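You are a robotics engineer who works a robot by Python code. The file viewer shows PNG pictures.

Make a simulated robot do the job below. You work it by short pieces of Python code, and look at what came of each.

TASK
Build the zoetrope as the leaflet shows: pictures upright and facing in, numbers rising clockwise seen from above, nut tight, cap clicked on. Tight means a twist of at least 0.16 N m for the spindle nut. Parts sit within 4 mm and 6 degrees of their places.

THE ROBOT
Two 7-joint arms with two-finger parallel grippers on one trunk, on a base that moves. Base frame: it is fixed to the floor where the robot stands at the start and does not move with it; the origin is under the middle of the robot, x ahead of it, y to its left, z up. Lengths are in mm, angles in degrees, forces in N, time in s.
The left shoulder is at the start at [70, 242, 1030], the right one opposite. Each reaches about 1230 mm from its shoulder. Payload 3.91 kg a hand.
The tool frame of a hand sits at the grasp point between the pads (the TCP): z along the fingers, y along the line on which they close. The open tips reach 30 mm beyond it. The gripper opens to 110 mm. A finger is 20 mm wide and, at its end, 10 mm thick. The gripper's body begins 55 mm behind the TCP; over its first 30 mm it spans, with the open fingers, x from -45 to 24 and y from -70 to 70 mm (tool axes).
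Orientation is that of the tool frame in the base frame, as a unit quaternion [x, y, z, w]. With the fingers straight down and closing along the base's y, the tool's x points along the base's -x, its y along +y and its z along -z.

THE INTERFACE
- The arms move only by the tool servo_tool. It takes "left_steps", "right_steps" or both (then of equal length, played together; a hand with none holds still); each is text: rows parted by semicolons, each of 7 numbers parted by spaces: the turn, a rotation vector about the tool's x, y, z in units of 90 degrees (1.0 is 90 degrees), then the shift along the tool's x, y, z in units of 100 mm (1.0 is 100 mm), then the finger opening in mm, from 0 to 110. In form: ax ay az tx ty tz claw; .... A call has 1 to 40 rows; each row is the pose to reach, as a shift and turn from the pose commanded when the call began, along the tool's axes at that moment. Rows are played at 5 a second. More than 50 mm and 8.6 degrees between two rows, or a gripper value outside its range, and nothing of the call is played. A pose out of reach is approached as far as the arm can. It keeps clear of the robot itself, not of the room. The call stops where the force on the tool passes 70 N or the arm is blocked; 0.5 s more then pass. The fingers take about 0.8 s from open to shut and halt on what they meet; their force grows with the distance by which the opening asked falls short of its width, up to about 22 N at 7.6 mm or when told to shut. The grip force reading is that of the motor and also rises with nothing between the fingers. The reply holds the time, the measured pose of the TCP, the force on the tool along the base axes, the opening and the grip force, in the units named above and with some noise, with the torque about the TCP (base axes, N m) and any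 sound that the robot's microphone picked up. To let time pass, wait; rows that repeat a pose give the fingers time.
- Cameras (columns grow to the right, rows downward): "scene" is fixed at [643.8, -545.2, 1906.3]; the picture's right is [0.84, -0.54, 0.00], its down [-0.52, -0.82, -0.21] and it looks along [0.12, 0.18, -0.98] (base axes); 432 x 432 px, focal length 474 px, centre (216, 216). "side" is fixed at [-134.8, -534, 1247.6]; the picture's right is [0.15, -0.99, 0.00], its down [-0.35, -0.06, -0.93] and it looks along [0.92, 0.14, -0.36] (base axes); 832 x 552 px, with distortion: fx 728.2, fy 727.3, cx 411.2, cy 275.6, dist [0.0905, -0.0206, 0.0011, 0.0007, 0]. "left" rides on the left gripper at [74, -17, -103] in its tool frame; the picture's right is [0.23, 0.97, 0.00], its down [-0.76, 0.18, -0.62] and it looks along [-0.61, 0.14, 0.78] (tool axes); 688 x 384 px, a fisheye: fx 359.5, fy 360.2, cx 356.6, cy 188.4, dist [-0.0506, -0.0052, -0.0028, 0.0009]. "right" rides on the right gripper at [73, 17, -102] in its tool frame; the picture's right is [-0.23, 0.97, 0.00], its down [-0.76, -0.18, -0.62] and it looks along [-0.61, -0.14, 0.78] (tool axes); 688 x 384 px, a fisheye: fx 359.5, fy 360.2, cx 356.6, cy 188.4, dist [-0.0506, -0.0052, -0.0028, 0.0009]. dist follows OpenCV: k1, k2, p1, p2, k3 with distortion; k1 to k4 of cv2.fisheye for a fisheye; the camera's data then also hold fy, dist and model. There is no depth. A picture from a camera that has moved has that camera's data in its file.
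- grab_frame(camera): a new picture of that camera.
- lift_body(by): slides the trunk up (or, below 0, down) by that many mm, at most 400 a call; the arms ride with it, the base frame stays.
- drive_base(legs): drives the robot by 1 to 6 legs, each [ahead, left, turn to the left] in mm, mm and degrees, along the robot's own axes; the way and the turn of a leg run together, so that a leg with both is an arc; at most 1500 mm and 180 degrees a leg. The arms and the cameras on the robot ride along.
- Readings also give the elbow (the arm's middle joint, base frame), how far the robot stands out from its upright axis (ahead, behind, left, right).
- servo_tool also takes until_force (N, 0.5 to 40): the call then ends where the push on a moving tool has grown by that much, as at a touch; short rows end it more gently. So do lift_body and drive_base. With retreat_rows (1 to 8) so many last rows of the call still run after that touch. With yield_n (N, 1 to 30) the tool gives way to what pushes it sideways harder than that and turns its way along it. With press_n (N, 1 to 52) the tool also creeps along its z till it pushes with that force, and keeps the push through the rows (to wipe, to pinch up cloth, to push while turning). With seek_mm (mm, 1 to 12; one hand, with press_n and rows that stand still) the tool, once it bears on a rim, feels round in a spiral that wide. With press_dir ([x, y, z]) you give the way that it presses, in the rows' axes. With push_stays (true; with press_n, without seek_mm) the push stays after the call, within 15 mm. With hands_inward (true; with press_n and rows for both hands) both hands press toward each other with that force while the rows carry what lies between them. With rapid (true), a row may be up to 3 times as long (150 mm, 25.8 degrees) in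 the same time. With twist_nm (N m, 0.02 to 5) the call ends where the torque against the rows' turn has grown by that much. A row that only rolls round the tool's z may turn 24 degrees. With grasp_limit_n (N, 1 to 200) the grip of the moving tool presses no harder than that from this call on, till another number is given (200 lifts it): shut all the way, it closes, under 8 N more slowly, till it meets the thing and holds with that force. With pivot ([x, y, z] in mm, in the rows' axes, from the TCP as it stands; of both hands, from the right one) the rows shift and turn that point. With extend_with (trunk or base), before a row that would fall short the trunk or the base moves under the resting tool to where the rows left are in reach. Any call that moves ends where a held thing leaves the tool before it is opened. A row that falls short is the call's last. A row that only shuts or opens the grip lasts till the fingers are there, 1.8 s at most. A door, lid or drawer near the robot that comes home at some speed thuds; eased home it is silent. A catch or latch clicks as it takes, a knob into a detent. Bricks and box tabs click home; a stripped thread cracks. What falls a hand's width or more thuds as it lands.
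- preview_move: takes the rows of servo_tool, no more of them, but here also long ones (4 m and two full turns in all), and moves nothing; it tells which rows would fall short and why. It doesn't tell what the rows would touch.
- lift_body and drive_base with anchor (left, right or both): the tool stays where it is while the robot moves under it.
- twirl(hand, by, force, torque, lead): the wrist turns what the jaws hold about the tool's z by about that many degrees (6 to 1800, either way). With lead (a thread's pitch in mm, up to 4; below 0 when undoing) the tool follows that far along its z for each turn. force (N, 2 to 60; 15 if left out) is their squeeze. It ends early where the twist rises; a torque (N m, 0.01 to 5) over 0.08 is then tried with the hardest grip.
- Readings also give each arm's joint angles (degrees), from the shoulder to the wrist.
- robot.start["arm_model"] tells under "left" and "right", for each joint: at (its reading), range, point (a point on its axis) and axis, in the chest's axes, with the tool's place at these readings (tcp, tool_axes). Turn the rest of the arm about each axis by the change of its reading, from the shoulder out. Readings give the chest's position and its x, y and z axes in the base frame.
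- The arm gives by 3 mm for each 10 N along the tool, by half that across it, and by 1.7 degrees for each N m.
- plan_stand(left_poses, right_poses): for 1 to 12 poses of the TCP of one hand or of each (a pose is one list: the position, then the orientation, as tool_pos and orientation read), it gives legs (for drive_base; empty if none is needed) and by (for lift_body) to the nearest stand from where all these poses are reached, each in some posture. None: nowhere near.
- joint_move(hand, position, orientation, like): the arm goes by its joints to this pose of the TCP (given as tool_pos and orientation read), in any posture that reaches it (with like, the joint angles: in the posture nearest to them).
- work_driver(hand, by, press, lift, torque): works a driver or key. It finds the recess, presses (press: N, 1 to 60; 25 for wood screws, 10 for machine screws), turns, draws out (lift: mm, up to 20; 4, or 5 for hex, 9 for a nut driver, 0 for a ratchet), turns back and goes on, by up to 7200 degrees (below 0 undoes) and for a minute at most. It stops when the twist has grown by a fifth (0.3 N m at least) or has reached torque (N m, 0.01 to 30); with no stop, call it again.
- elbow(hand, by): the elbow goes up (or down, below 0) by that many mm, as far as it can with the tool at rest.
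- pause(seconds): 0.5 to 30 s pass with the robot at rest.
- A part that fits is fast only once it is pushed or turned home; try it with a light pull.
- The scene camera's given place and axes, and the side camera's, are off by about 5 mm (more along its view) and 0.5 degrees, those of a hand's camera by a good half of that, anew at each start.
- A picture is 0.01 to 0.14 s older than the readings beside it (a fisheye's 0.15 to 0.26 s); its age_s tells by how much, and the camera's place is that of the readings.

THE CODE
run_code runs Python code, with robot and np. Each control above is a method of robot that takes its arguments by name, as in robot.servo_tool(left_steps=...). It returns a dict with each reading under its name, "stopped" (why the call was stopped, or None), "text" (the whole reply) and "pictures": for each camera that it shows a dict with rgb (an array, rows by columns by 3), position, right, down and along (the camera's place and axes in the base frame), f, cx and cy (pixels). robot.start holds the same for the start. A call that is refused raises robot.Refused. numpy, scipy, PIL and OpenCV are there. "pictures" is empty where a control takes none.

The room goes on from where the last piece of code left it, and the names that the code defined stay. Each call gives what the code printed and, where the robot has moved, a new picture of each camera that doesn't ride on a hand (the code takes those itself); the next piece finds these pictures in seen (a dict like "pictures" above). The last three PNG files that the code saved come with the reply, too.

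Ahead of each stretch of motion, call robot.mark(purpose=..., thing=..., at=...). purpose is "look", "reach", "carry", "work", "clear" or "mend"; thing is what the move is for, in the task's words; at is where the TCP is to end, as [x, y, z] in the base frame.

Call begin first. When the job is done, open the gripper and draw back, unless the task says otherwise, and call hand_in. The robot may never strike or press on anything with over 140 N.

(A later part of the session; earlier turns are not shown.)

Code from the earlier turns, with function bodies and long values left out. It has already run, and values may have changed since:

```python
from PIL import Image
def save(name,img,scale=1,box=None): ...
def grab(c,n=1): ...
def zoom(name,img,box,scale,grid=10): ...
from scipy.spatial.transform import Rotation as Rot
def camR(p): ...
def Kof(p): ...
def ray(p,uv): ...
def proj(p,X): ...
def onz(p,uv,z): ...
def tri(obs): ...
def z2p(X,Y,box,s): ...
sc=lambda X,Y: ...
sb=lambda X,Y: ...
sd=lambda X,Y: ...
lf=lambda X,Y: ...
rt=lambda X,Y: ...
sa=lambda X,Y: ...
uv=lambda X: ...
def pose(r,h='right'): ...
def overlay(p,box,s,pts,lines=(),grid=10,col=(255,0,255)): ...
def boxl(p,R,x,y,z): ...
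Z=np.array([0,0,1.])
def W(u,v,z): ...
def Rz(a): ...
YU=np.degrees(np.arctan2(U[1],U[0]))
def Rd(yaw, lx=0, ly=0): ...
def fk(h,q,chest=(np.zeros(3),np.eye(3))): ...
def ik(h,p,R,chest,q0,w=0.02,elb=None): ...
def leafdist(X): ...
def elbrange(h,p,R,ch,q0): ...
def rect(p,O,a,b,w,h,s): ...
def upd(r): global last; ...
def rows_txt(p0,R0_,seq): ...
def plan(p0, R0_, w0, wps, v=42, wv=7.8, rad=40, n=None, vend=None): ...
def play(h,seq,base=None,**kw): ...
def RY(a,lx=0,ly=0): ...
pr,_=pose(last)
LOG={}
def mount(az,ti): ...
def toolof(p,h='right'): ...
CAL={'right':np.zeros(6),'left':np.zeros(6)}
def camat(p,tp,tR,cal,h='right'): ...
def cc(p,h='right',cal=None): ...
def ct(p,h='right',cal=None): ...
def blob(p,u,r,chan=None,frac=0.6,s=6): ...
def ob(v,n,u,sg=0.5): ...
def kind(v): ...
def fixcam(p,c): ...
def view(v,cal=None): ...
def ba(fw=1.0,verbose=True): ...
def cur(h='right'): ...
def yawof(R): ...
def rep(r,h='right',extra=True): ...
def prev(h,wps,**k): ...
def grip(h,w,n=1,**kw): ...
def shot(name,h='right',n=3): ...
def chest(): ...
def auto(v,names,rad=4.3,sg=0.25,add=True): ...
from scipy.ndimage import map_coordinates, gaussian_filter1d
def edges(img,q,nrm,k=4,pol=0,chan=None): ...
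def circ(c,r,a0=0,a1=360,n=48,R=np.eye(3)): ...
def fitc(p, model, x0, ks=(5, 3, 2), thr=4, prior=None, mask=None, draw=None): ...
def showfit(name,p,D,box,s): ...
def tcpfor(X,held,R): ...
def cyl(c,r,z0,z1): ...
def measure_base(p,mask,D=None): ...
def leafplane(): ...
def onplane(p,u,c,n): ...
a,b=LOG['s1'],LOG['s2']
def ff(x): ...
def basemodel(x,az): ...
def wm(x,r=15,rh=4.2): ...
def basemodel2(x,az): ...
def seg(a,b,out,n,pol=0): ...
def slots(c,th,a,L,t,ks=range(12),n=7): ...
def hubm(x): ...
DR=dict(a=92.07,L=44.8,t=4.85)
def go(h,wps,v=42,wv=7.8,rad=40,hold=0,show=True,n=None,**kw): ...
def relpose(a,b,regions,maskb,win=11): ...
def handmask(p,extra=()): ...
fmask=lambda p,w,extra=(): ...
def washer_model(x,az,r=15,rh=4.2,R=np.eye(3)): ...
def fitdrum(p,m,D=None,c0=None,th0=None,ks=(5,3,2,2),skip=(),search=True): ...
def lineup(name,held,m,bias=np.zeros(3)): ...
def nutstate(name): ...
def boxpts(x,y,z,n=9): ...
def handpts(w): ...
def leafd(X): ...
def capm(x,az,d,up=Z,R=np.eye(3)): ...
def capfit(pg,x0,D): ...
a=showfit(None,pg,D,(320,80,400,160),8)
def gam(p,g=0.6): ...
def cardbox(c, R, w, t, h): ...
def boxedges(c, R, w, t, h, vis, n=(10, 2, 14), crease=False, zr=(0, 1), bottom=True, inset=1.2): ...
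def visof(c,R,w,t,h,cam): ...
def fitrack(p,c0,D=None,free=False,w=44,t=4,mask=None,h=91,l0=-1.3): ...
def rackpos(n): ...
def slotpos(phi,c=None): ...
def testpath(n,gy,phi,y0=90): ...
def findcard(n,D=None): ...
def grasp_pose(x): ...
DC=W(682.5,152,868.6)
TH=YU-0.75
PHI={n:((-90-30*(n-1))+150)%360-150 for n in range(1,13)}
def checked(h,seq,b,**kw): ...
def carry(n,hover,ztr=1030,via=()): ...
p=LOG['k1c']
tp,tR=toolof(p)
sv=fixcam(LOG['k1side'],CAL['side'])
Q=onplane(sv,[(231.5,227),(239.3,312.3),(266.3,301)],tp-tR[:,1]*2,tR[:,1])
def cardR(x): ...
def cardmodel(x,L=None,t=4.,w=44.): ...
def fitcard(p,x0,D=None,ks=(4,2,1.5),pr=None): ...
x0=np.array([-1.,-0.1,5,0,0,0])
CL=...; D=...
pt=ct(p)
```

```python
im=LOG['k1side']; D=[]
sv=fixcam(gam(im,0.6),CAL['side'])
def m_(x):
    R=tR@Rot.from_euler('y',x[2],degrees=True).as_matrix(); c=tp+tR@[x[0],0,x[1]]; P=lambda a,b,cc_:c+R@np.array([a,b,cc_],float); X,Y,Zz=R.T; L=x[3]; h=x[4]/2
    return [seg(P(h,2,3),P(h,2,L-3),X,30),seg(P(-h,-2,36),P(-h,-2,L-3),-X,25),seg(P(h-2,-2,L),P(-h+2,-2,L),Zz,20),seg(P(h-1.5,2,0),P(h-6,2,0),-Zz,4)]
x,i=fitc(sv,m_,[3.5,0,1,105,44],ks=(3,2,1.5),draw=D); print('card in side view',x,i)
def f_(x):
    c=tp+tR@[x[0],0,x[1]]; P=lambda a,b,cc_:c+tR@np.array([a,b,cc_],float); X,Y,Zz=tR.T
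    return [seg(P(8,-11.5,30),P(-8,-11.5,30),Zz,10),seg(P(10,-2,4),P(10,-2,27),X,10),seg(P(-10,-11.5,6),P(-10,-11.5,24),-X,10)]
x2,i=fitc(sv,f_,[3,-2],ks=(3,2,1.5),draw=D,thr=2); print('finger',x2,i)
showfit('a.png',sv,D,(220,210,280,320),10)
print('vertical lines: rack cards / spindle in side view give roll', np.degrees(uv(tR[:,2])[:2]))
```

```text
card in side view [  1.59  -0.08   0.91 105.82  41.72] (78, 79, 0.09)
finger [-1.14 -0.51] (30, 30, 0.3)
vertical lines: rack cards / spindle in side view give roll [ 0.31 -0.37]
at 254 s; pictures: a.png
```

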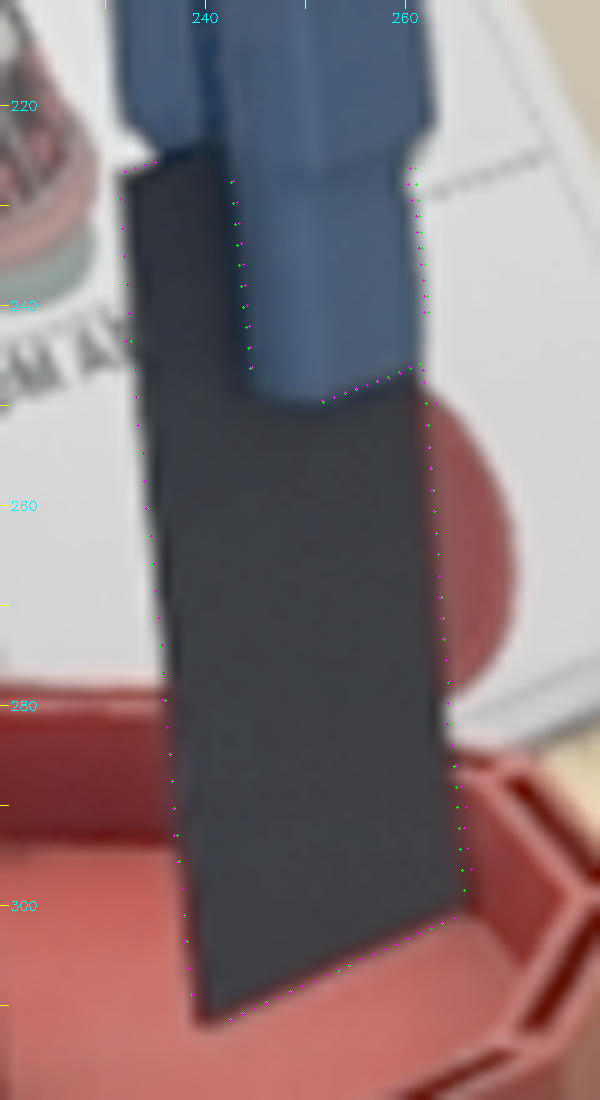

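```python
CL=106.
def cardmodel(x,t=4.,w=44.):
    L=CL; R=cardR(x); P=lambda a,b,c:x[:3]+R@np.array([a,b,c],float); X,Y,Zz=R.T; h=w/2; k=t/2
    return [seg(P(h-0.4,-k,4),P(h-0.4,-k,L-2),-Y,16,1), seg(P(h-0.6,k,7),P(h-0.6,k,L-28),Y,14,1), seg(P(h,-0.7,L-0.2),P(h,0.7,L-0.2),Zz,6,1,(1,0,0)),
            seg(P(h-3,k,L-0.5),P(-h+6,k,L-0.5),Zz,14,1,(1,-0.5,-0.5)), seg(P(h-1.5,-k,0.4),P(12,-k,0.4),-Y,4,1), seg(P(h-0.2,-1,0.2),P(h-0.2,1,0.2),Zz,4,1)]
def fitcard(p,pr,D=None,x0=None):
    pt=ct(gam(p))
    # first the lower end: search the tilt
    best=None
    for tl in np.arange(-2.5,2.6,0.25):
        x=(pr if x0 is None else x0).copy(); x[4]=tl; R=cardR(x); a=proj(pt,[x[:3]+R@[22+d,0,CL] for d in(-1.0,-2.0,-3.0,1.0,1.6)])
        v=np.stack([map_coordinates(pt['rgb'][...,c].astype(float),[a[:,1],a[:,0]],order=1) for c in range(3)],1)
        red=v[:,0]-v[:,1:].mean(1); s=red[3:].min()-red[:3].max()
        if best is None or s>best[0]: best=(s,x)
    return fitc(pt,cardmodel,best[1],ks=(3,2,1.5),thr=2.5,draw=D,prior=lambda y:(y-pr)*np.array([0.1,1.0,0.8,0.3,0.3,1.0]))
D=[]; pr=np.array([1.5,0,1.5,0,0,0]); x,i=fitcard(p,pr,D); print(x,i,'bottom',x[:3]+cardR(x)@[0,0,CL]); cx_=x
def cardmask(p,x): return fmask(p,4,[np.array([x[:3]+cardR(x)@[a,b,c] for a in(-24,24) for b in(-4,4) for c in(-2,CL+2)])])
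def slotof(y,phi):
    k=np.round((YU+phi-y[3])/30); a=np.radians(y[3]+30*k); e=np.array([np.cos(a),np.sin(a),0]); return y[:3]+e*DR['a'],e,np.degrees(a)-YU
def cardoff(p,n,x,D=None,m=None,skip=()):
    y,i=fitdrum(p,cardmask(p,x) if m is None else m,D,skip=skip); tp,tR=toolof(p); b=tp+tR@(x[:3]+cardR(x)@[0,0,CL]); Rc=tR@cardR(x)
    s,e,ph=slotof(y,PHI[n]+TH-YU); tg=np.cross(e,Z)  # tg: toward the camera
    d=s-b; dyaw=(90+ph-yawof(Rc)+180)%360-180
    print(f'drum {uv(y[:3])} th {y[3]-YU:.2f} {i} | need radial {d@e:.2f} tang {d@tg:.2f} yaw {dyaw:.2f} height {-d[2]:.2f} | card axis leans rad {np.degrees(Rc[:,2]@e):.2f} tang {np.degrees(Rc[:,2]@tg):.2f}')
    return dict(y=y,s=s,e=e,tg=tg,b=b,Rc=Rc,ph=ph,d=d,dyaw=dyaw,tp=tp,tR=tR)
o=cardoff(p,1,x,D)
a=showfit(None,gam(p),D,(330,0,390,140),7); b=showfit(None,p,D,(330,0,610,196),5)
Image.fromarray(np.hstack([a,b])).save('a.png')
```

```text
Traceback (most recent call last):
  File "code76", line 16, in <module>
    D=[]; pr=np.array([1.5,0,1.5,0,0,0]); x,i=fitcard(p,pr,D); print(x,i,'bottom',x[:3]+cardR(x)@[0,0,CL]); cx_=x
                                              ~~~~~~~^^^^^^^^
  File "code76", line 15, in fitcard
    return fitc(pt,cardmodel,best[1],ks=(3,2,1.5),thr=2.5,draw=D,prior=lambda y:(y-pr)*np.array([0.1,1.0,0.8,0.3,0.3,1.0]))
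  File "code20", line 21, in fitc
    M=model(x); T=[];N=[];Wt=[]
  File "code76", line 4, in cardmodel
    return [seg(P(h-0.4,-k,4),P(h-0.4,-k,L-2),-Y,16,1), seg(P(h-0.6,k,7),P(h-0.6,k,L-28),Y,14,1), seg(P(h,-0.7,L-0.2),P(h,0.7,L-0.2),Zz,6,1,(1,0,0)),
                                                                                                  ~~~^^^^^^^^^^^^^^^^^^^^^^^^^^^^^^^^^^^^^^^^^^^^^^^
TypeError: seg() takes from 4 to 5 positional arguments but 6 were given
at 254 s; pictures: none, as the robot has not moved
```

```python
def seg(a,b,out,n,pol=0,chan=None):
    t=(b-a)/np.linalg.norm(b-a); return (a+(b-a)*np.linspace(0,1,n)[:,None],np.tile(t,(n,1)),np.tile(out,(n,1)),pol,chan)
D=[]; pr=np.array([1.5,0,1.5,0,0,0]); x,i=fitcard(p,pr,D); print(x,i,'bottom',x[:3]+cardR(x)@[0,0,CL]); cx_=x
def cardmask(p,x): return fmask(p,4,[np.array([x[:3]+cardR(x)@[a,b,c] for a in(-24,24) for b in(-4,4) for c in(-2,CL+2)])])
def slotof(y,phi):
    k=np.round((YU+phi-y[3])/30); a=np.radians(y[3]+30*k); e=np.array([np.cos(a),np.sin(a),0]); return y[:3]+e*DR['a'],e,np.degrees(a)-YU
def cardoff(p,n,x,D=None,m=None,skip=()):
    y,i=fitdrum(p,cardmask(p,x) if m is None else m,D,skip=skip); tp,tR=toolof(p); b=tp+tR@(x[:3]+cardR(x)@[0,0,CL]); Rc=tR@cardR(x)
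    s,e,ph=slotof(y,PHI[n]+TH-YU); tg=np.cross(e,Z)  # tg: toward the camera
    d=s-b; dyaw=(90+ph-yawof(Rc)+180)%360-180
    print(f'drum {uv(y[:3])} th {y[3]-YU:.2f} {i} | need radial {d@e:.2f} tang {d@tg:.2f} yaw {dyaw:.2f} height {-d[2]:.2f} | card axis leans rad {np.degrees(Rc[:,2]@e):.2f} tang {np.degrees(Rc[:,2]@tg):.2f}')
    return dict(y=y,s=s,e=e,tg=tg,b=b,Rc=Rc,ph=ph,d=d,dyaw=dyaw,tp=tp,tR=tR)
o=cardoff(p,1,x,D)
a=showfit(None,gam(p),D,(330,0,390,140),7); b=showfit(None,p,D,(330,0,610,196),5)
Image.fromarray(np.hstack([a,b])).save('a.png')
```

```text
[ 1.83 -0.06  1.74  0.25  0.7   0.17] (55, 58, 0.25) bottom [  3.12  -0.52 107.73]
drum [683.55 150.02 867.96] th -0.69 (93, 216, 0.14) | need radial 2.68 tang -4.90 yaw 0.32 height 20.51 | card axis leans rad 0.61 tang 0.39
at 254 s; pictures: a.png
```

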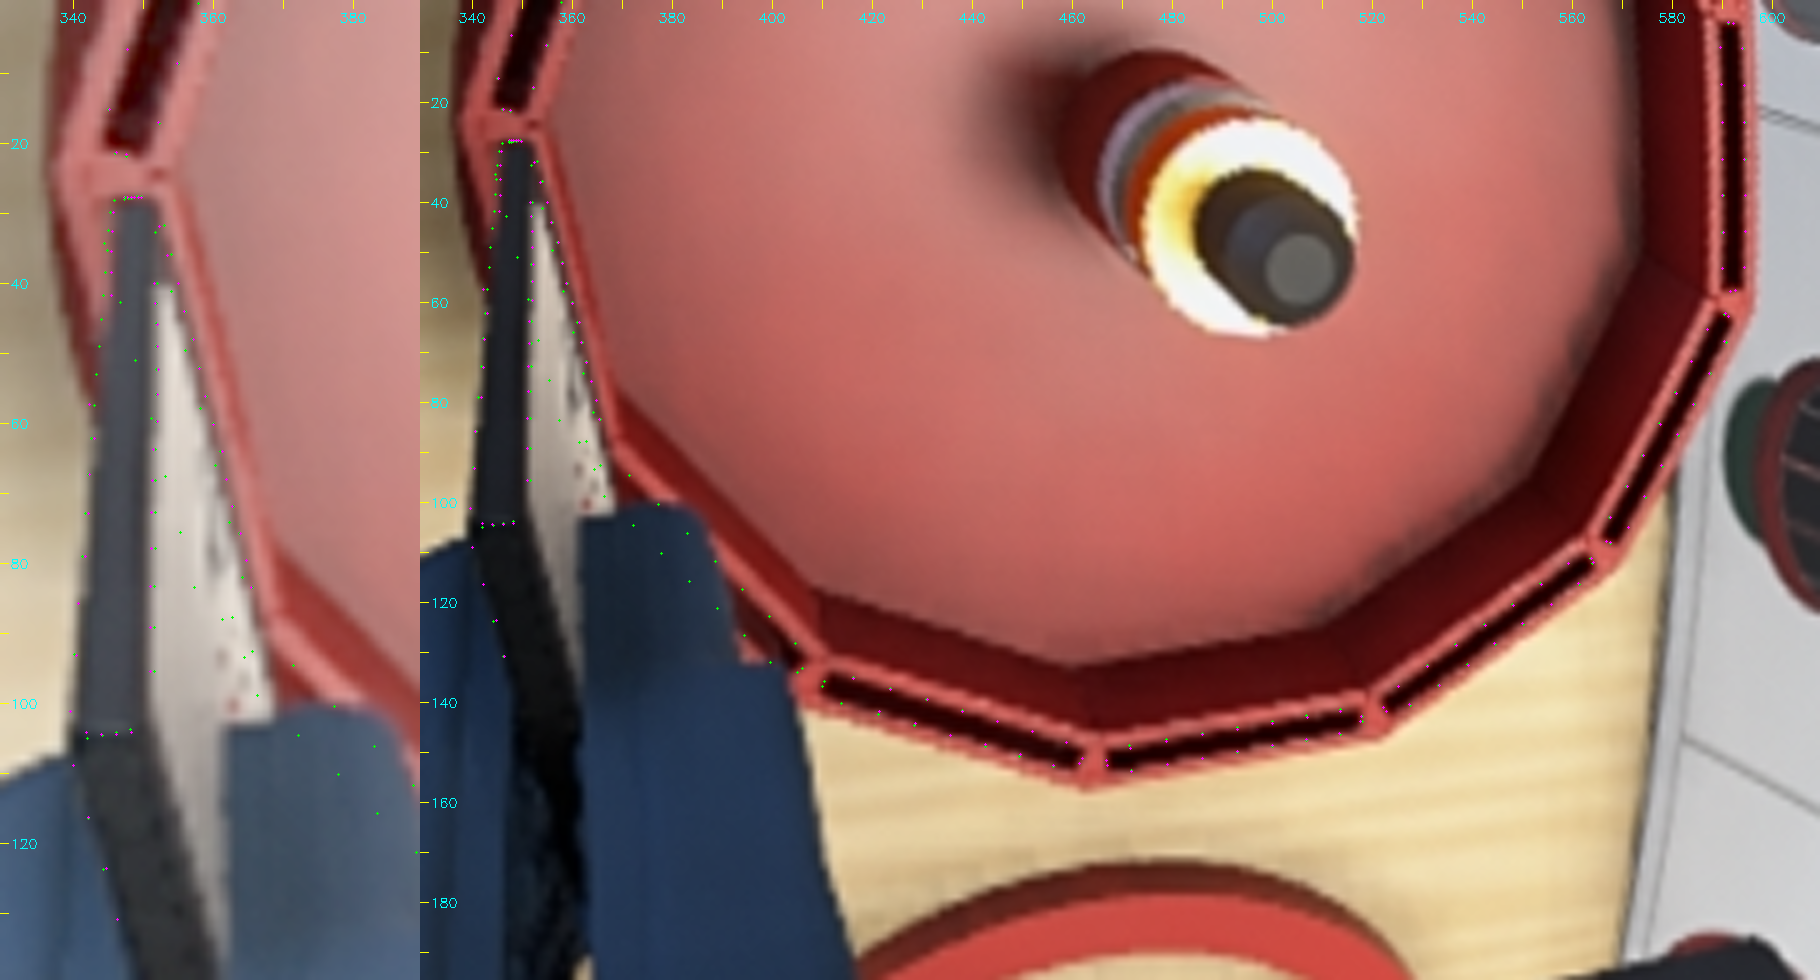

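```python
def slotsT(y,kk):
    T=Rot.from_rotvec([y[4],y[5],0],degrees=True).as_matrix(); M=slots(np.zeros(3),y[3],DR['a'],DR['L'],DR['t'],kk)
    return [(m_[0]@T.T+y[:3],m_[1]@T.T,m_[2]@T.T,1,(1,0,0)) for m_ in M]
def cardoff(p,n,x,D=None,m=None,skip=(),verbose=True):
    m=cardmask(p,x) if m is None else m
    y,i=fitdrum(p,m,None,skip=skip); kk=[k for k in range(12) if k not in skip]
    y,i=fitc(cc(p),lambda y:slotsT(y,kk),[*y,0,0],ks=(2,1.5),thr=3,mask=m,draw=D,prior=lambda q:np.r_[q[4:]/0.3*0.3,(q[2]-DC[2])/1.5*0.3])
    tp,tR=toolof(p); b=tp+tR@(x[:3]+cardR(x)@[0,0,CL]); Rc=tR@cardR(x)
    s,e,ph=slotof(y,PHI[n]+TH-YU); T=Rot.from_rotvec([y[4],y[5],0],degrees=True).as_matrix(); s=y[:3]+T@(s-y[:3]); tg=np.cross(e,Z)
    d=s-b; dyaw=(90+ph-yawof(Rc)+180)%360-180
    if verbose: print(f'drum {uv(y[:3])} th {y[3]-YU:.2f} tilt {y[4:]} {i} | need radial {d@e:.2f} tang {d@tg:.2f} yaw {dyaw:.2f} height {-d[2]:.2f} | lean rad {np.degrees(Rc[:,2]@e):.2f} tang {np.degrees(Rc[:,2]@tg):.2f}')
    return dict(y=y,s=s,e=e,tg=tg,b=b,Rc=Rc,ph=ph,d=d,dyaw=dyaw,tp=tp,tR=tR)
o=cardoff(p,1,x)
def aimpose(o,x,h,plumb=True,bias=-0.15):
    R=RY(90+o['ph'])@cardR(x).T if plumb else Rz(o['dyaw'])@o['tR']
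    return o['s']+o['tg']*bias+Z*h-R@(x[:3]+cardR(x)@[0,0,CL]),R
t,R=aimpose(o,x,3)
r=go('right',[(t,R,0)],v=8,hold=2)
p=shot('k1d'); D=[]; x,i=fitcard(p,pr,D); print(x,i,'bottom',x[:3]+cardR(x)@[0,0,CL]); o=cardoff(p,1,x,D)
a=zoom(None,gam(p)['rgb'],(330,10,390,110),10); b=zoom(None,grab('side',8)['rgb'],(225,280,285,330),14)
Image.fromarray(np.hstack([a[:700],b])).save('a.png')
```

```text
drum [683.51 150.1  867.95] th -0.74 tilt [-0.12  0.  ] (93, 216, 0.18) | need radial 2.60 tang -4.79 yaw 0.27 height 20.35 | lean rad 0.61 tang 0.39
t=255.0 right uvz=[683.97  58.43 978.59] yaw=-0.88 zax=[0.33 0.11] w=3.1 g=22.2 F=[0.1 0.5 0.6] T=[-0.02, -0.01, 0.03] stop=None
   q [ 46.  50. -64. 130.  62. -99.  95.] elbow [ 685. -444. 1108.] chest z 1356.1
[ 1.91  0.04  1.94 -0.24  1.58 -0.27] (53, 58, 0.22) bottom [  4.84   0.47 107.9 ]
drum [682.11 151.94 867.8 ] th -0.78 tilt [0.   0.04] (95, 216, 0.2) | need radial -0.72 tang -1.08 yaw -0.17 height 2.85 | lean rad -0.34 tang 1.25
at 255 s; pictures: scene, side, a.png
```

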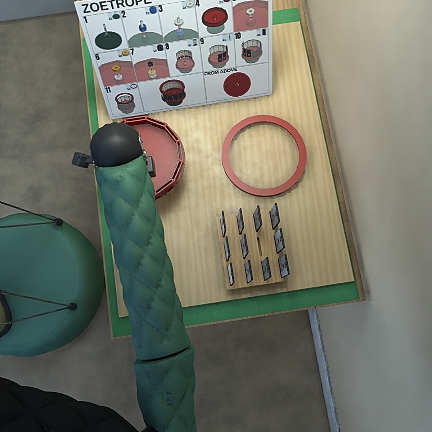

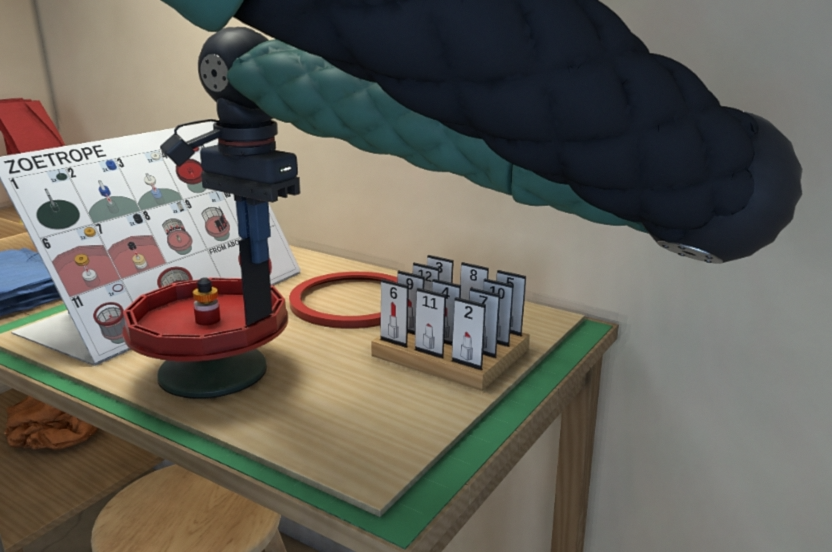

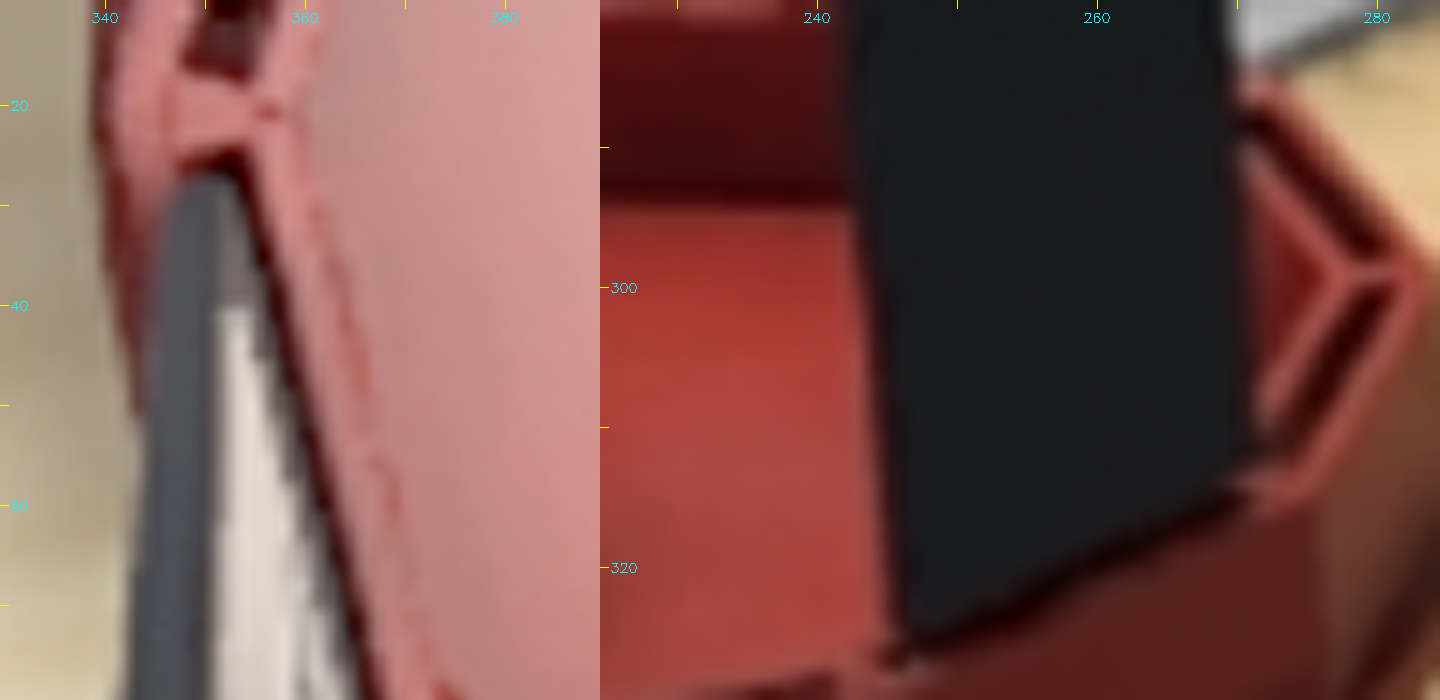

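```python
RED=(1,-0.5,-0.5)
def cardmodel(x,t=4.,w=44.):
    L=CL; R=cardR(x); P=lambda a,b,c:x[:3]+R@np.array([a,b,c],float); X,Y,Zz=R.T; h=w/2; k=t/2
    return [seg(P(h-0.4,-k,4),P(h-0.4,-k,45),-Y,12,1), seg(P(h-0.6,k,7),P(h-0.6,k,L-28),Y,18,1), seg(P(h,-0.6,L-0.2),P(h,0.9,L-0.2),Zz,6,1,RED),
            seg(P(h-0.4,-k,75),P(h-0.4,-k,L-4),-Y,8,1,RED), seg(P(h-3,k,L-0.5),P(-h+6,k,L-0.5),Zz,14,1,RED), seg(P(h-1.5,-k,0.4),P(12,-k,0.4),-Y,4,1), seg(P(h-0.2,-1,0.2),P(h-0.2,1,0.2),Zz,4,1)]
for nm in ('k1c','k1d'):
    p=LOG[nm]; D=[]; x,i=fitc(ct(gam(p)),cardmodel,cx_,ks=(2,1.5),thr=2.5,draw=D,prior=lambda y:(y-pr)*np.array([0.1,1.0,0.8,0.3,0.3,1.0]))
    print(nm,x,i,'bottom',x[:3]+cardR(x)@[0,0,CL]); o=cardoff(p,1,x)
o=cardoff(p,1,cx_)
pw=cc(gam(p)); k=int(np.round((YU+PHI[1]-o['y'][3])/30))
sl=np.vstack([m_[0] for m_ in slotsT(o['y'],[k])])
Image.fromarray(np.hstack([overlay(pw,(335,15,385,105),12,sl,col=(255,255,0)),showfit(None,gam(p),D,(335,15,385,105),12)])).save('a.png')
```

```text
k1c [ 1.61 -0.14  2.12  0.22  0.46  0.19] (66, 66, 0.18) bottom [  2.47  -0.54 108.12]
drum [683.51 150.1  867.95] th -0.74 tilt [-0.12  0.  ] (93, 216, 0.18) | need radial 2.57 tang -4.14 yaw 0.28 height 19.97 | lean rad 0.58 tang 0.15
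k1d [ 0.15 -0.29  5.73 -0.3   1.37 -1.  ] (66, 66, 0.2) bottom [  2.68   0.23 111.7 ]
drum [682.11 151.94 867.8 ] th -0.78 tilt [0.   0.04] (95, 216, 0.2) | need radial -0.96 tang 1.09 yaw -0.91 height -0.95 | lean rad -0.39 tang 1.04
drum [682.11 151.92 867.81] th -0.77 tilt [0.01 0.04] (97, 216, 0.2) | need radial -1.69 tang 0.63 yaw 0.28 height 3.02 | lean rad 0.14 tang 0.37
at 255 s; pictures: a.png
```

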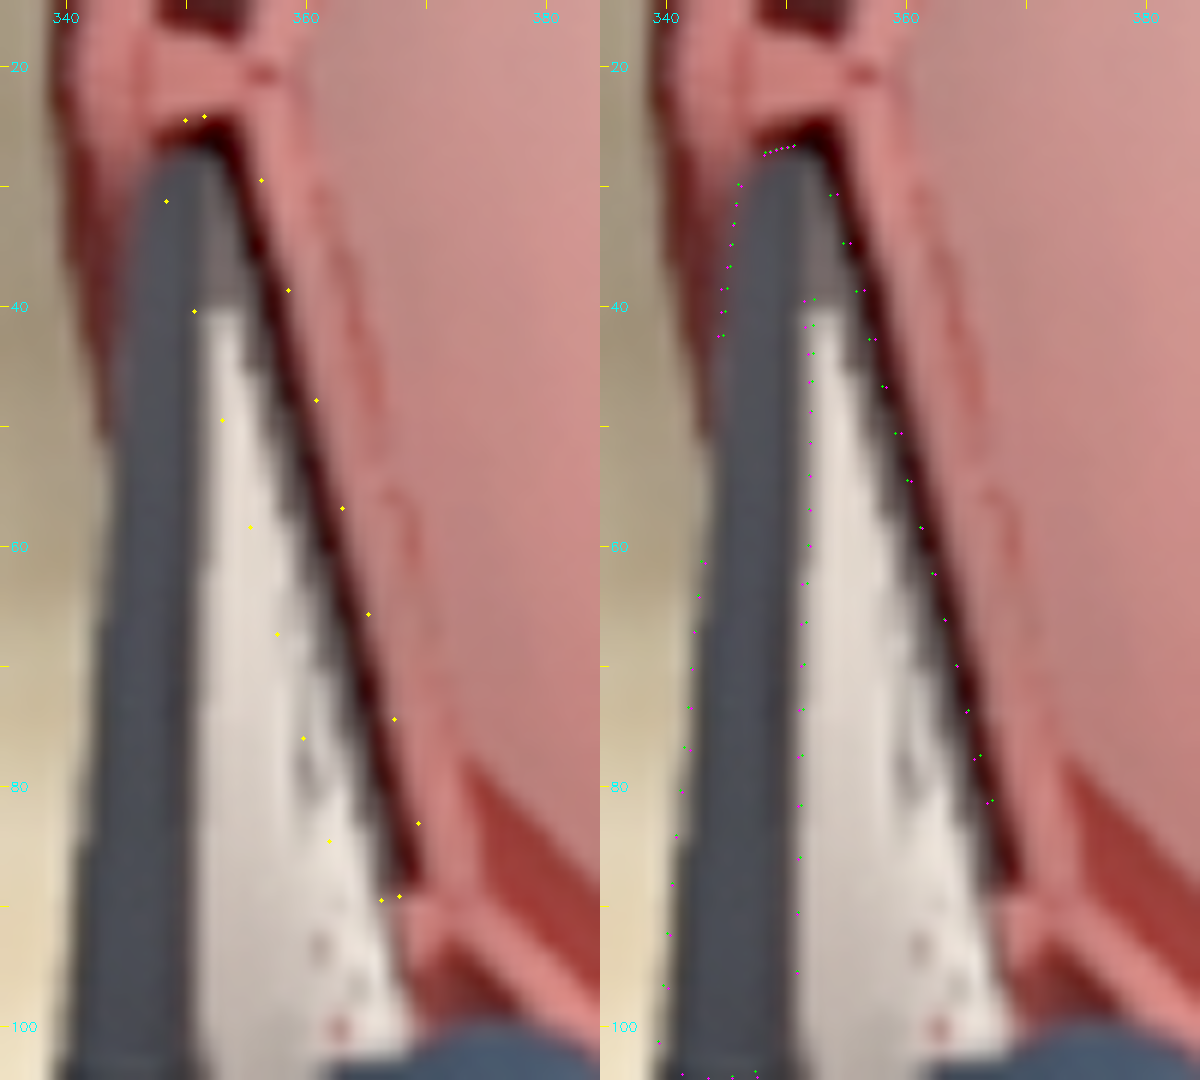

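```python
def cardmodel_l(x,t=4.,w=44.):
    R=cardR(x); P=lambda a,b,c:x[:3]+R@np.array([a,b,c],float); X,Y,Zz=R.T; h=w/2; k=t/2-x[6]
    return [seg(P(h-0.4,-k,4),P(h-0.4,-k,85),-Y,24,1), seg(P(h-0.6,k+x[7],7),P(h-0.6,k+x[7],CL-28),Y,24,1), seg(P(h-1.5,-k,0.4),P(12,-k,0.4),-Y,4,1), seg(P(h-0.2,-1,0.2),P(h-0.2,1,0.2),Zz,4,1)]
for g_ in (0.6,1.0):
    D=[]; p=LOG['k1b']; x,i=fitc(ct(gam(p,g_)),cardmodel_l,[*cx_,0,0],ks=(2,1.5),thr=2.5,draw=D,prior=lambda y:(y-np.r_[cx_,0,0])*np.array([0.1,0.1,3,0.1,10,3,0.1,5])); print(x,i,'bottom',x[:3]+cardR(x)@[0,0,CL])
a=showfit(None,gam(p),D,(335,25,375,115),12)
Image.fromarray(np.hstack([a,zoom(None,gam(LOG['k1c'])['rgb'],(335,25,375,115),12),zoom(None,gam(LOG['k1d'])['rgb'],(335,25,375,115),12)])).save('a.png')
```

```text
[ 1.72 -0.19  1.74 -0.2   0.7   0.16  0.14 -0.  ] (54, 56, 0.16) bottom [  3.01   0.18 107.73]
[ 1.74 -0.17  1.74 -0.18  0.7   0.16  0.07 -0.  ] (54, 56, 0.18) bottom [  3.04   0.16 107.73]
at 255 s; pictures: a.png
```

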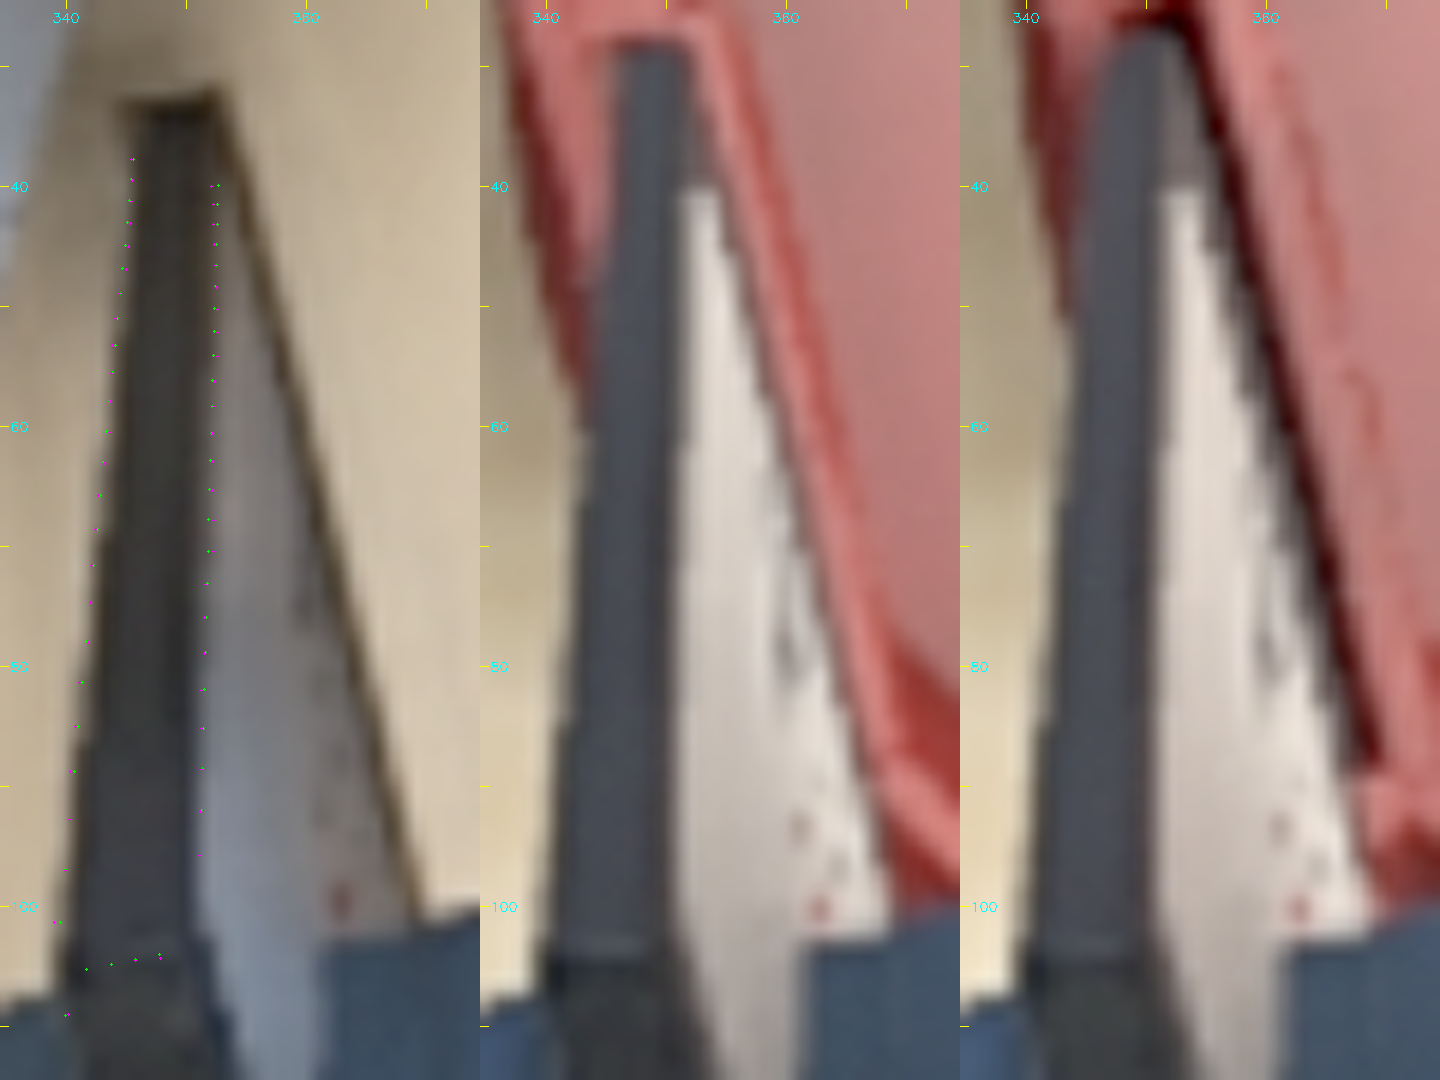

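```python
xc=np.array([1.75,-0.15,1.8,0.0,0.6,0.0])
tp,tR=cur(); d=o['e']*-1.15+o['tg']*0.6
r=go('right',[(tp+d-Z*1.0,tR,0)],v=2,hold=2)
p=shot('k1e'); o=cardoff(p,1,xc)
Image.fromarray(np.hstack([zoom(None,gam(LOG['k1d'])['rgb'],(335,15,385,105),10),zoom(None,gam(p)['rgb'],(335,15,385,105),10)])).save('a.png')
```

```text
t=255.9 right uvz=[684.99  58.99 977.64] yaw=-0.84 zax=[0.39 0.16] w=3.1 g=22.1 F=[-0.7 -0.1 -0.4] T=[-0.03, 0.02, 0.0] stop=None
   q [ 46.  50. -64. 130.  62. -99.  95.] elbow [ 683. -441. 1108.] chest z 1356.1
drum [683.97 152.27 868.25] th -0.74 tilt [ 0.02 -0.12] (96, 216, 0.14) | need radial -1.02 tang 0.09 yaw 0.09 height 1.70 | lean rad -0.17 tang 0.22
at 256 s; pictures: scene, side, a.png
```

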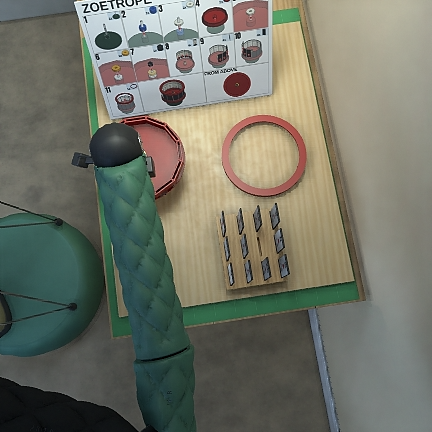

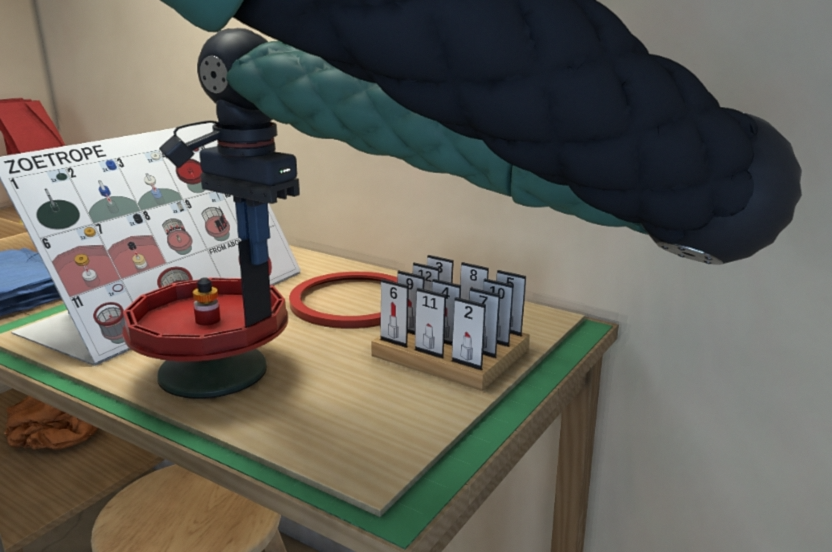

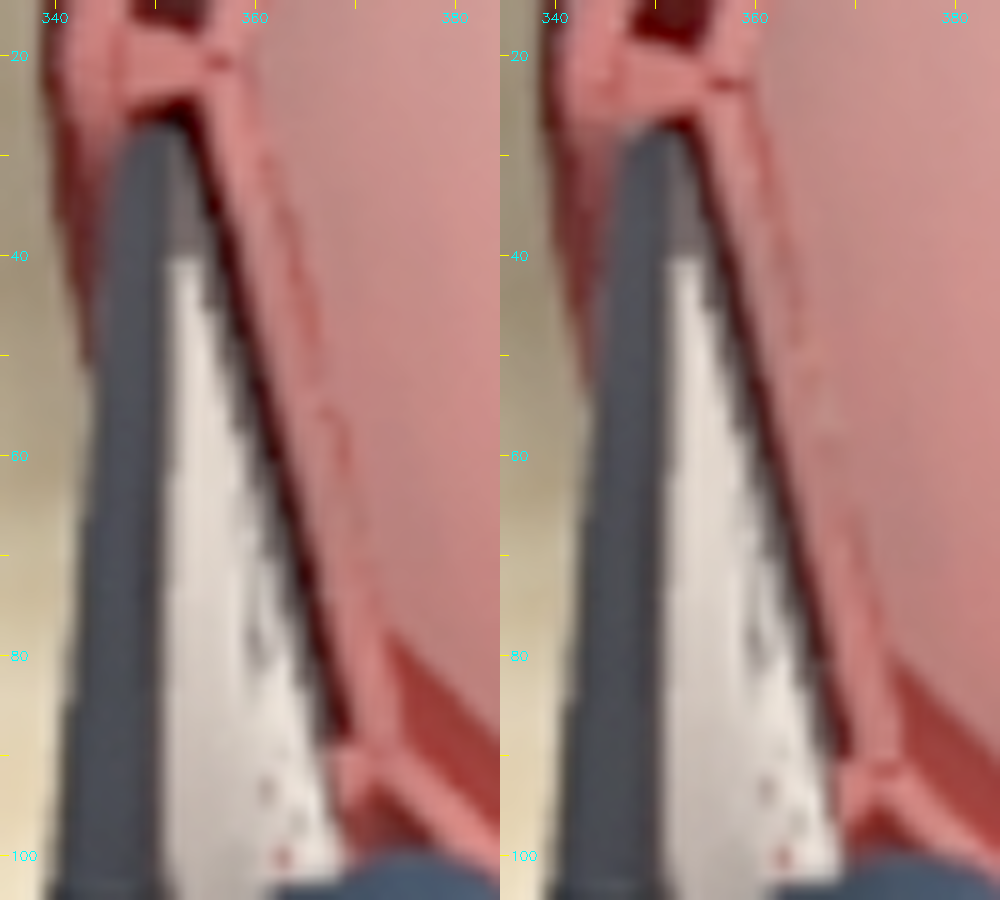

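```python
tp,tR=cur(); d=o['e']*-0.85+o['tg']*0.0
r=go('right',[(tp+d-Z*0.3,tR,0),(tp+d-Z*28,tR,0)],v=2,rad=0.3,until_force=4,hold=1)
p=shot('k1f'); o=cardoff(p,1,xc)
Image.fromarray(np.hstack([zoom(None,gam(p)['rgb'],(325,10,395,110),8),zoom(None,grab('side',8)['rgb'],(215,255,300,355),8)])).save('a.png')
```

```text
t=257.6 right uvz=[684.08  60.01 973.84] yaw=-0.73 zax=[ 0.57 -0.  ] w=3.1 g=22.0 F=[-0.   0.5  0.5] T=[-0.01, 0.04, 0.0] stop=stopped in row 6 (right hand): the force on the tool changed by as much as was asked; the commanded pose now lies on the row's line, as far along as the tool got
   q [ 45.  50. -64. 130.  62. -99.  95.] elbow [ 684. -442. 1107.] chest z 1356.1
    ["stopped in row 6 (right hand): the force on the tool changed by as much as was asked; the commanded pose now lies on the row's line, as far along as the tool got"]
drum [682.52 151.79 868.43] th -0.45 tilt [-0.01 -0.07] (94, 216, 0.19) | need radial 0.17 tang 0.50 yaw 0.27 height -2.37 | lean rad -0.01 tang 0.03
at 258 s; pictures: scene, side, a.png
```

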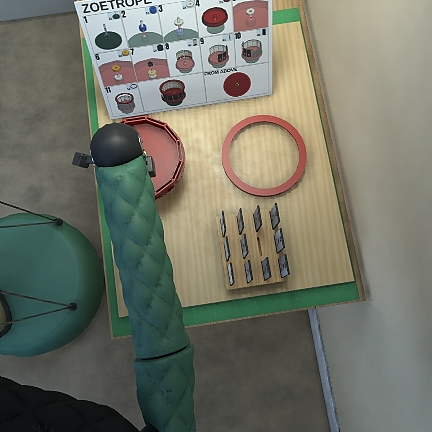

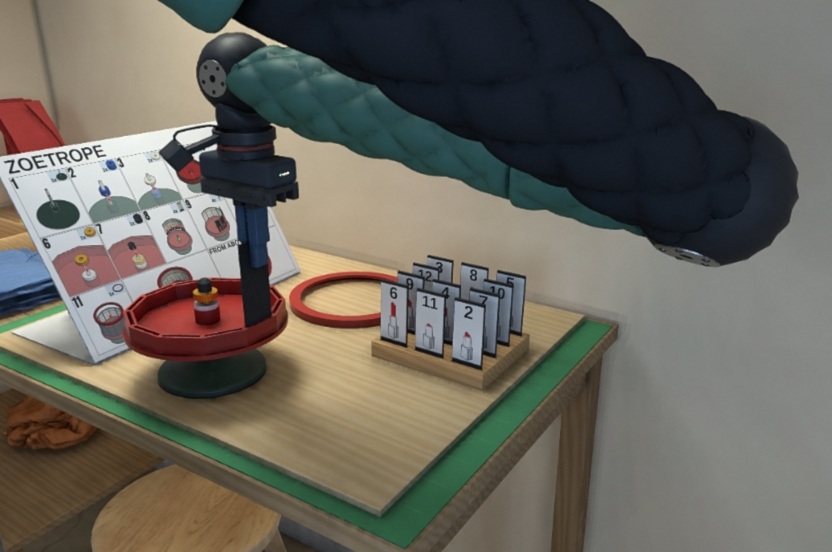

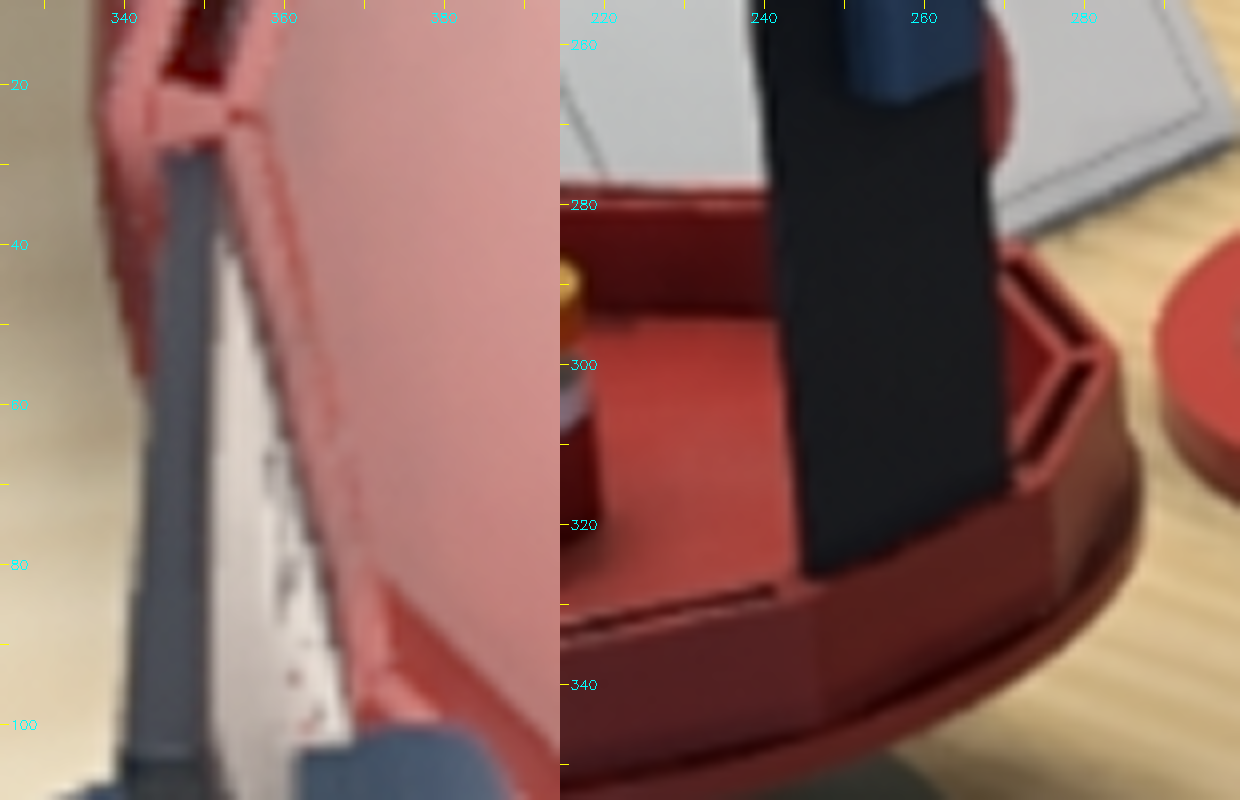

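```python
tp,tR=cur(); d=o['e']*0.1+o['tg']*0.5
r=go('right',[(tp+d-Z*0.5,tR,0),(tp+d-Z*25,tR,0)],v=2.5,rad=0.3,until_force=8,hold=1)
p=shot('k1g'); o=cardoff(p,1,xc)
Image.fromarray(np.hstack([zoom(None,gam(p)['rgb'],(325,10,395,120),7),zoom(None,grab('side',8)['rgb'],(215,245,300,355),7)])).save('a.png')
```

```text
t=260.8 right uvz=[684.62  59.51 952.52] yaw=-0.80 zax=[0.5  0.39] w=3.1 g=22.5 F=[ 0.1 -0.4  1.3] T=[-0.02, 0.09, 0.03] stop=stopped in row 13 (right hand): the force on the tool changed by as much as was asked; the commanded pose now lies on the row's line, as far along as the tool got
   q [ 44.  50. -64. 129.  60. -97.  94.] elbow [ 680. -447. 1098.] chest z 1356.1
    ["stopped in row 13 (right hand): the force on the tool changed by as much as was asked; the commanded pose now lies on the row's line, as far along as the tool got"]
drum [683.34 151.73 868.87] th -0.45 tilt [ 1.3 -0.7] (95, 216, 0.17) | need radial 0.44 tang 0.07 yaw 0.35 height -21.81 | lean rad -0.39 tang 0.11
at 261 s; pictures: scene, side, a.png
```

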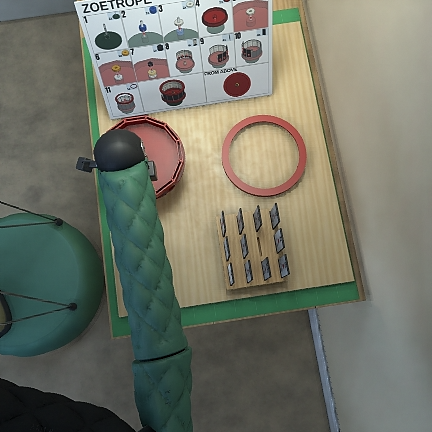

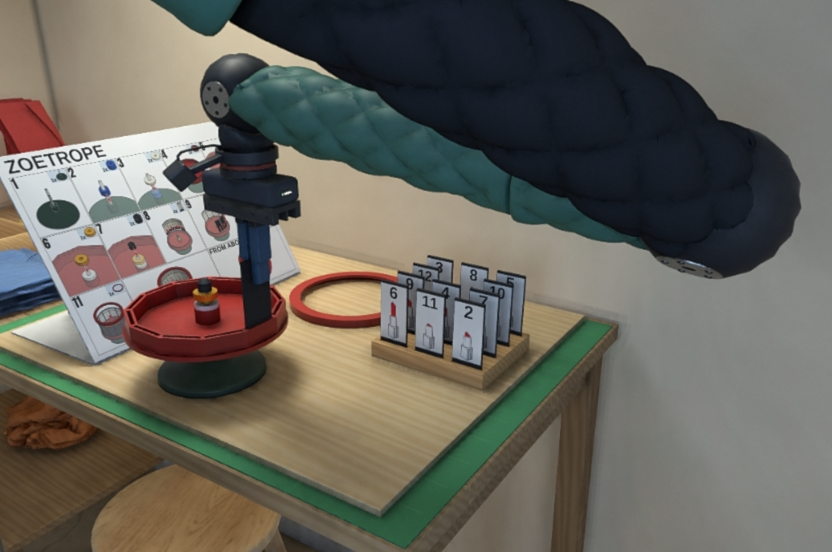

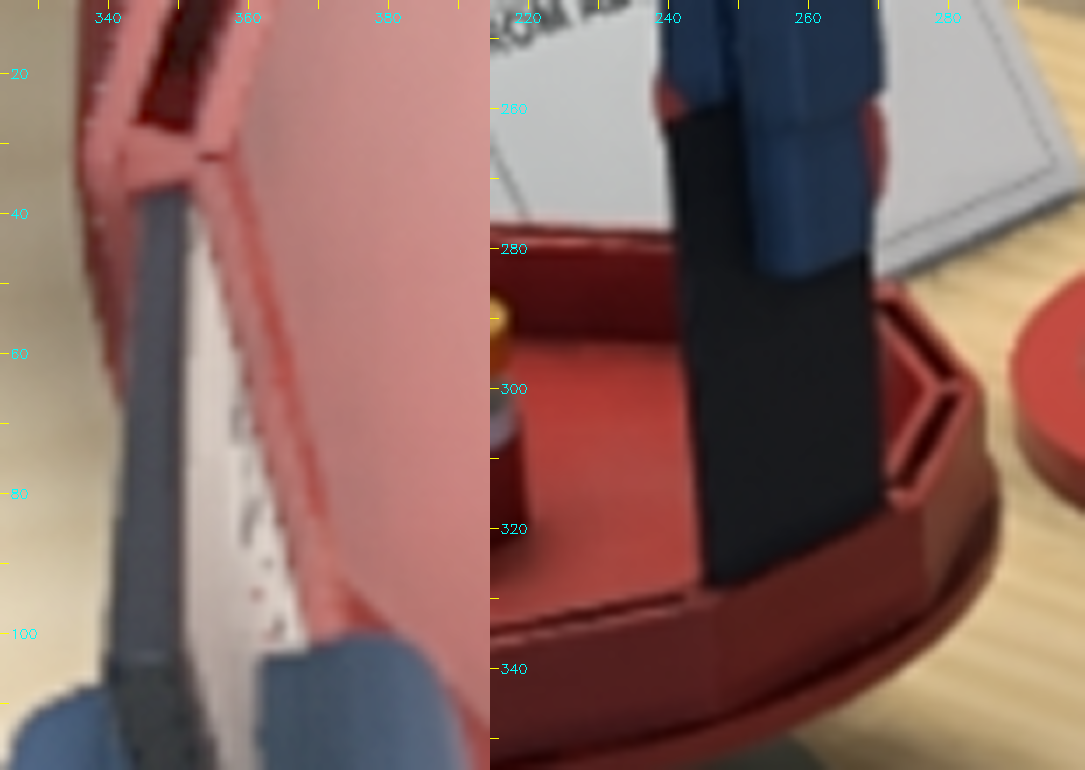

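```python
def cardoff(p,n,x,D=None,m=None,skip=(),verbose=True):
    m=cardmask(p,x) if m is None else m
    y,i=fitdrum(p,m,None,skip=skip); kk=[k for k in range(12) if k not in skip]
    y,i=fitc(cc(p),lambda y:slotsT(y,kk),[*y,0,0],ks=(3,2,1.5),thr=3,mask=m,draw=D,prior=lambda q:np.r_[q[4:]*0.3,(q[2]-DC[2])/1.5*0.3])
    tp,tR=toolof(p); b=tp+tR@(x[:3]+cardR(x)@[0,0,CL]); Rc=tR@cardR(x)
    s,e,ph=slotof(y,PHI[n]+TH-YU); T=Rot.from_rotvec([y[4],y[5],0],degrees=True).as_matrix(); s=y[:3]+T@(s-y[:3]); tg=np.cross(e,Z)
    d=s-b; dyaw=(90+ph-yawof(Rc)+180)%360-180; up=T@Z
    if verbose: print(f'drum {uv(y[:3])} th {y[3]-YU:.2f} axis {np.degrees(uv(up)[:2])} {i} | need radial {d@e:.2f} tang {d@tg:.2f} yaw {dyaw:.2f} height {-d[2]:.2f} | lean rad {np.degrees(Rc[:,2]@e):.2f} tang {np.degrees(Rc[:,2]@tg):.2f}')
    return dict(y=y,s=s,e=e,tg=tg,b=b,Rc=Rc,ph=ph,d=d,dyaw=dyaw,tp=tp,tR=tR,T=T,up=up,i=i)
o=cardoff(LOG['k1g'],1,xc)
tp,tR=cur()
robot.mark(purpose='work',thing='picture card 1 (light pull to check)',at=list(tp+Z*6))
r=go('right',[(tp+Z*6,tR,0)],n=6,until_force=3,hold=2)
p=shot('k1h'); o=cardoff(p,1,xc)
```

```text
drum [683.44 151.64 868.77] th -0.37 axis [-0.1  -1.59] (95, 216, 0.16) | need radial 0.51 tang -0.16 yaw 0.43 height -21.51 | lean rad -0.39 tang 0.11
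t=262.5 right uvz=[683.31  60.99 958.67] yaw=-0.87 zax=[0.61 0.35] w=3.1 g=22.2 F=[-0.3  0.3 -0.6] T=[-0.07, 0.02, 0.02] stop=None
   q [ 44.  50. -64. 129.  60. -98.  95.] elbow [ 678. -443. 1100.] chest z 1356.1
drum [682.87 153.11 868.66] th -0.63 axis [ 0.07 -0.16] (94, 216, 0.18) | need radial 0.49 tang -0.28 yaw 0.24 height -17.55 | lean rad -0.36 tang -0.01
at 263 s; pictures: scene, side
```

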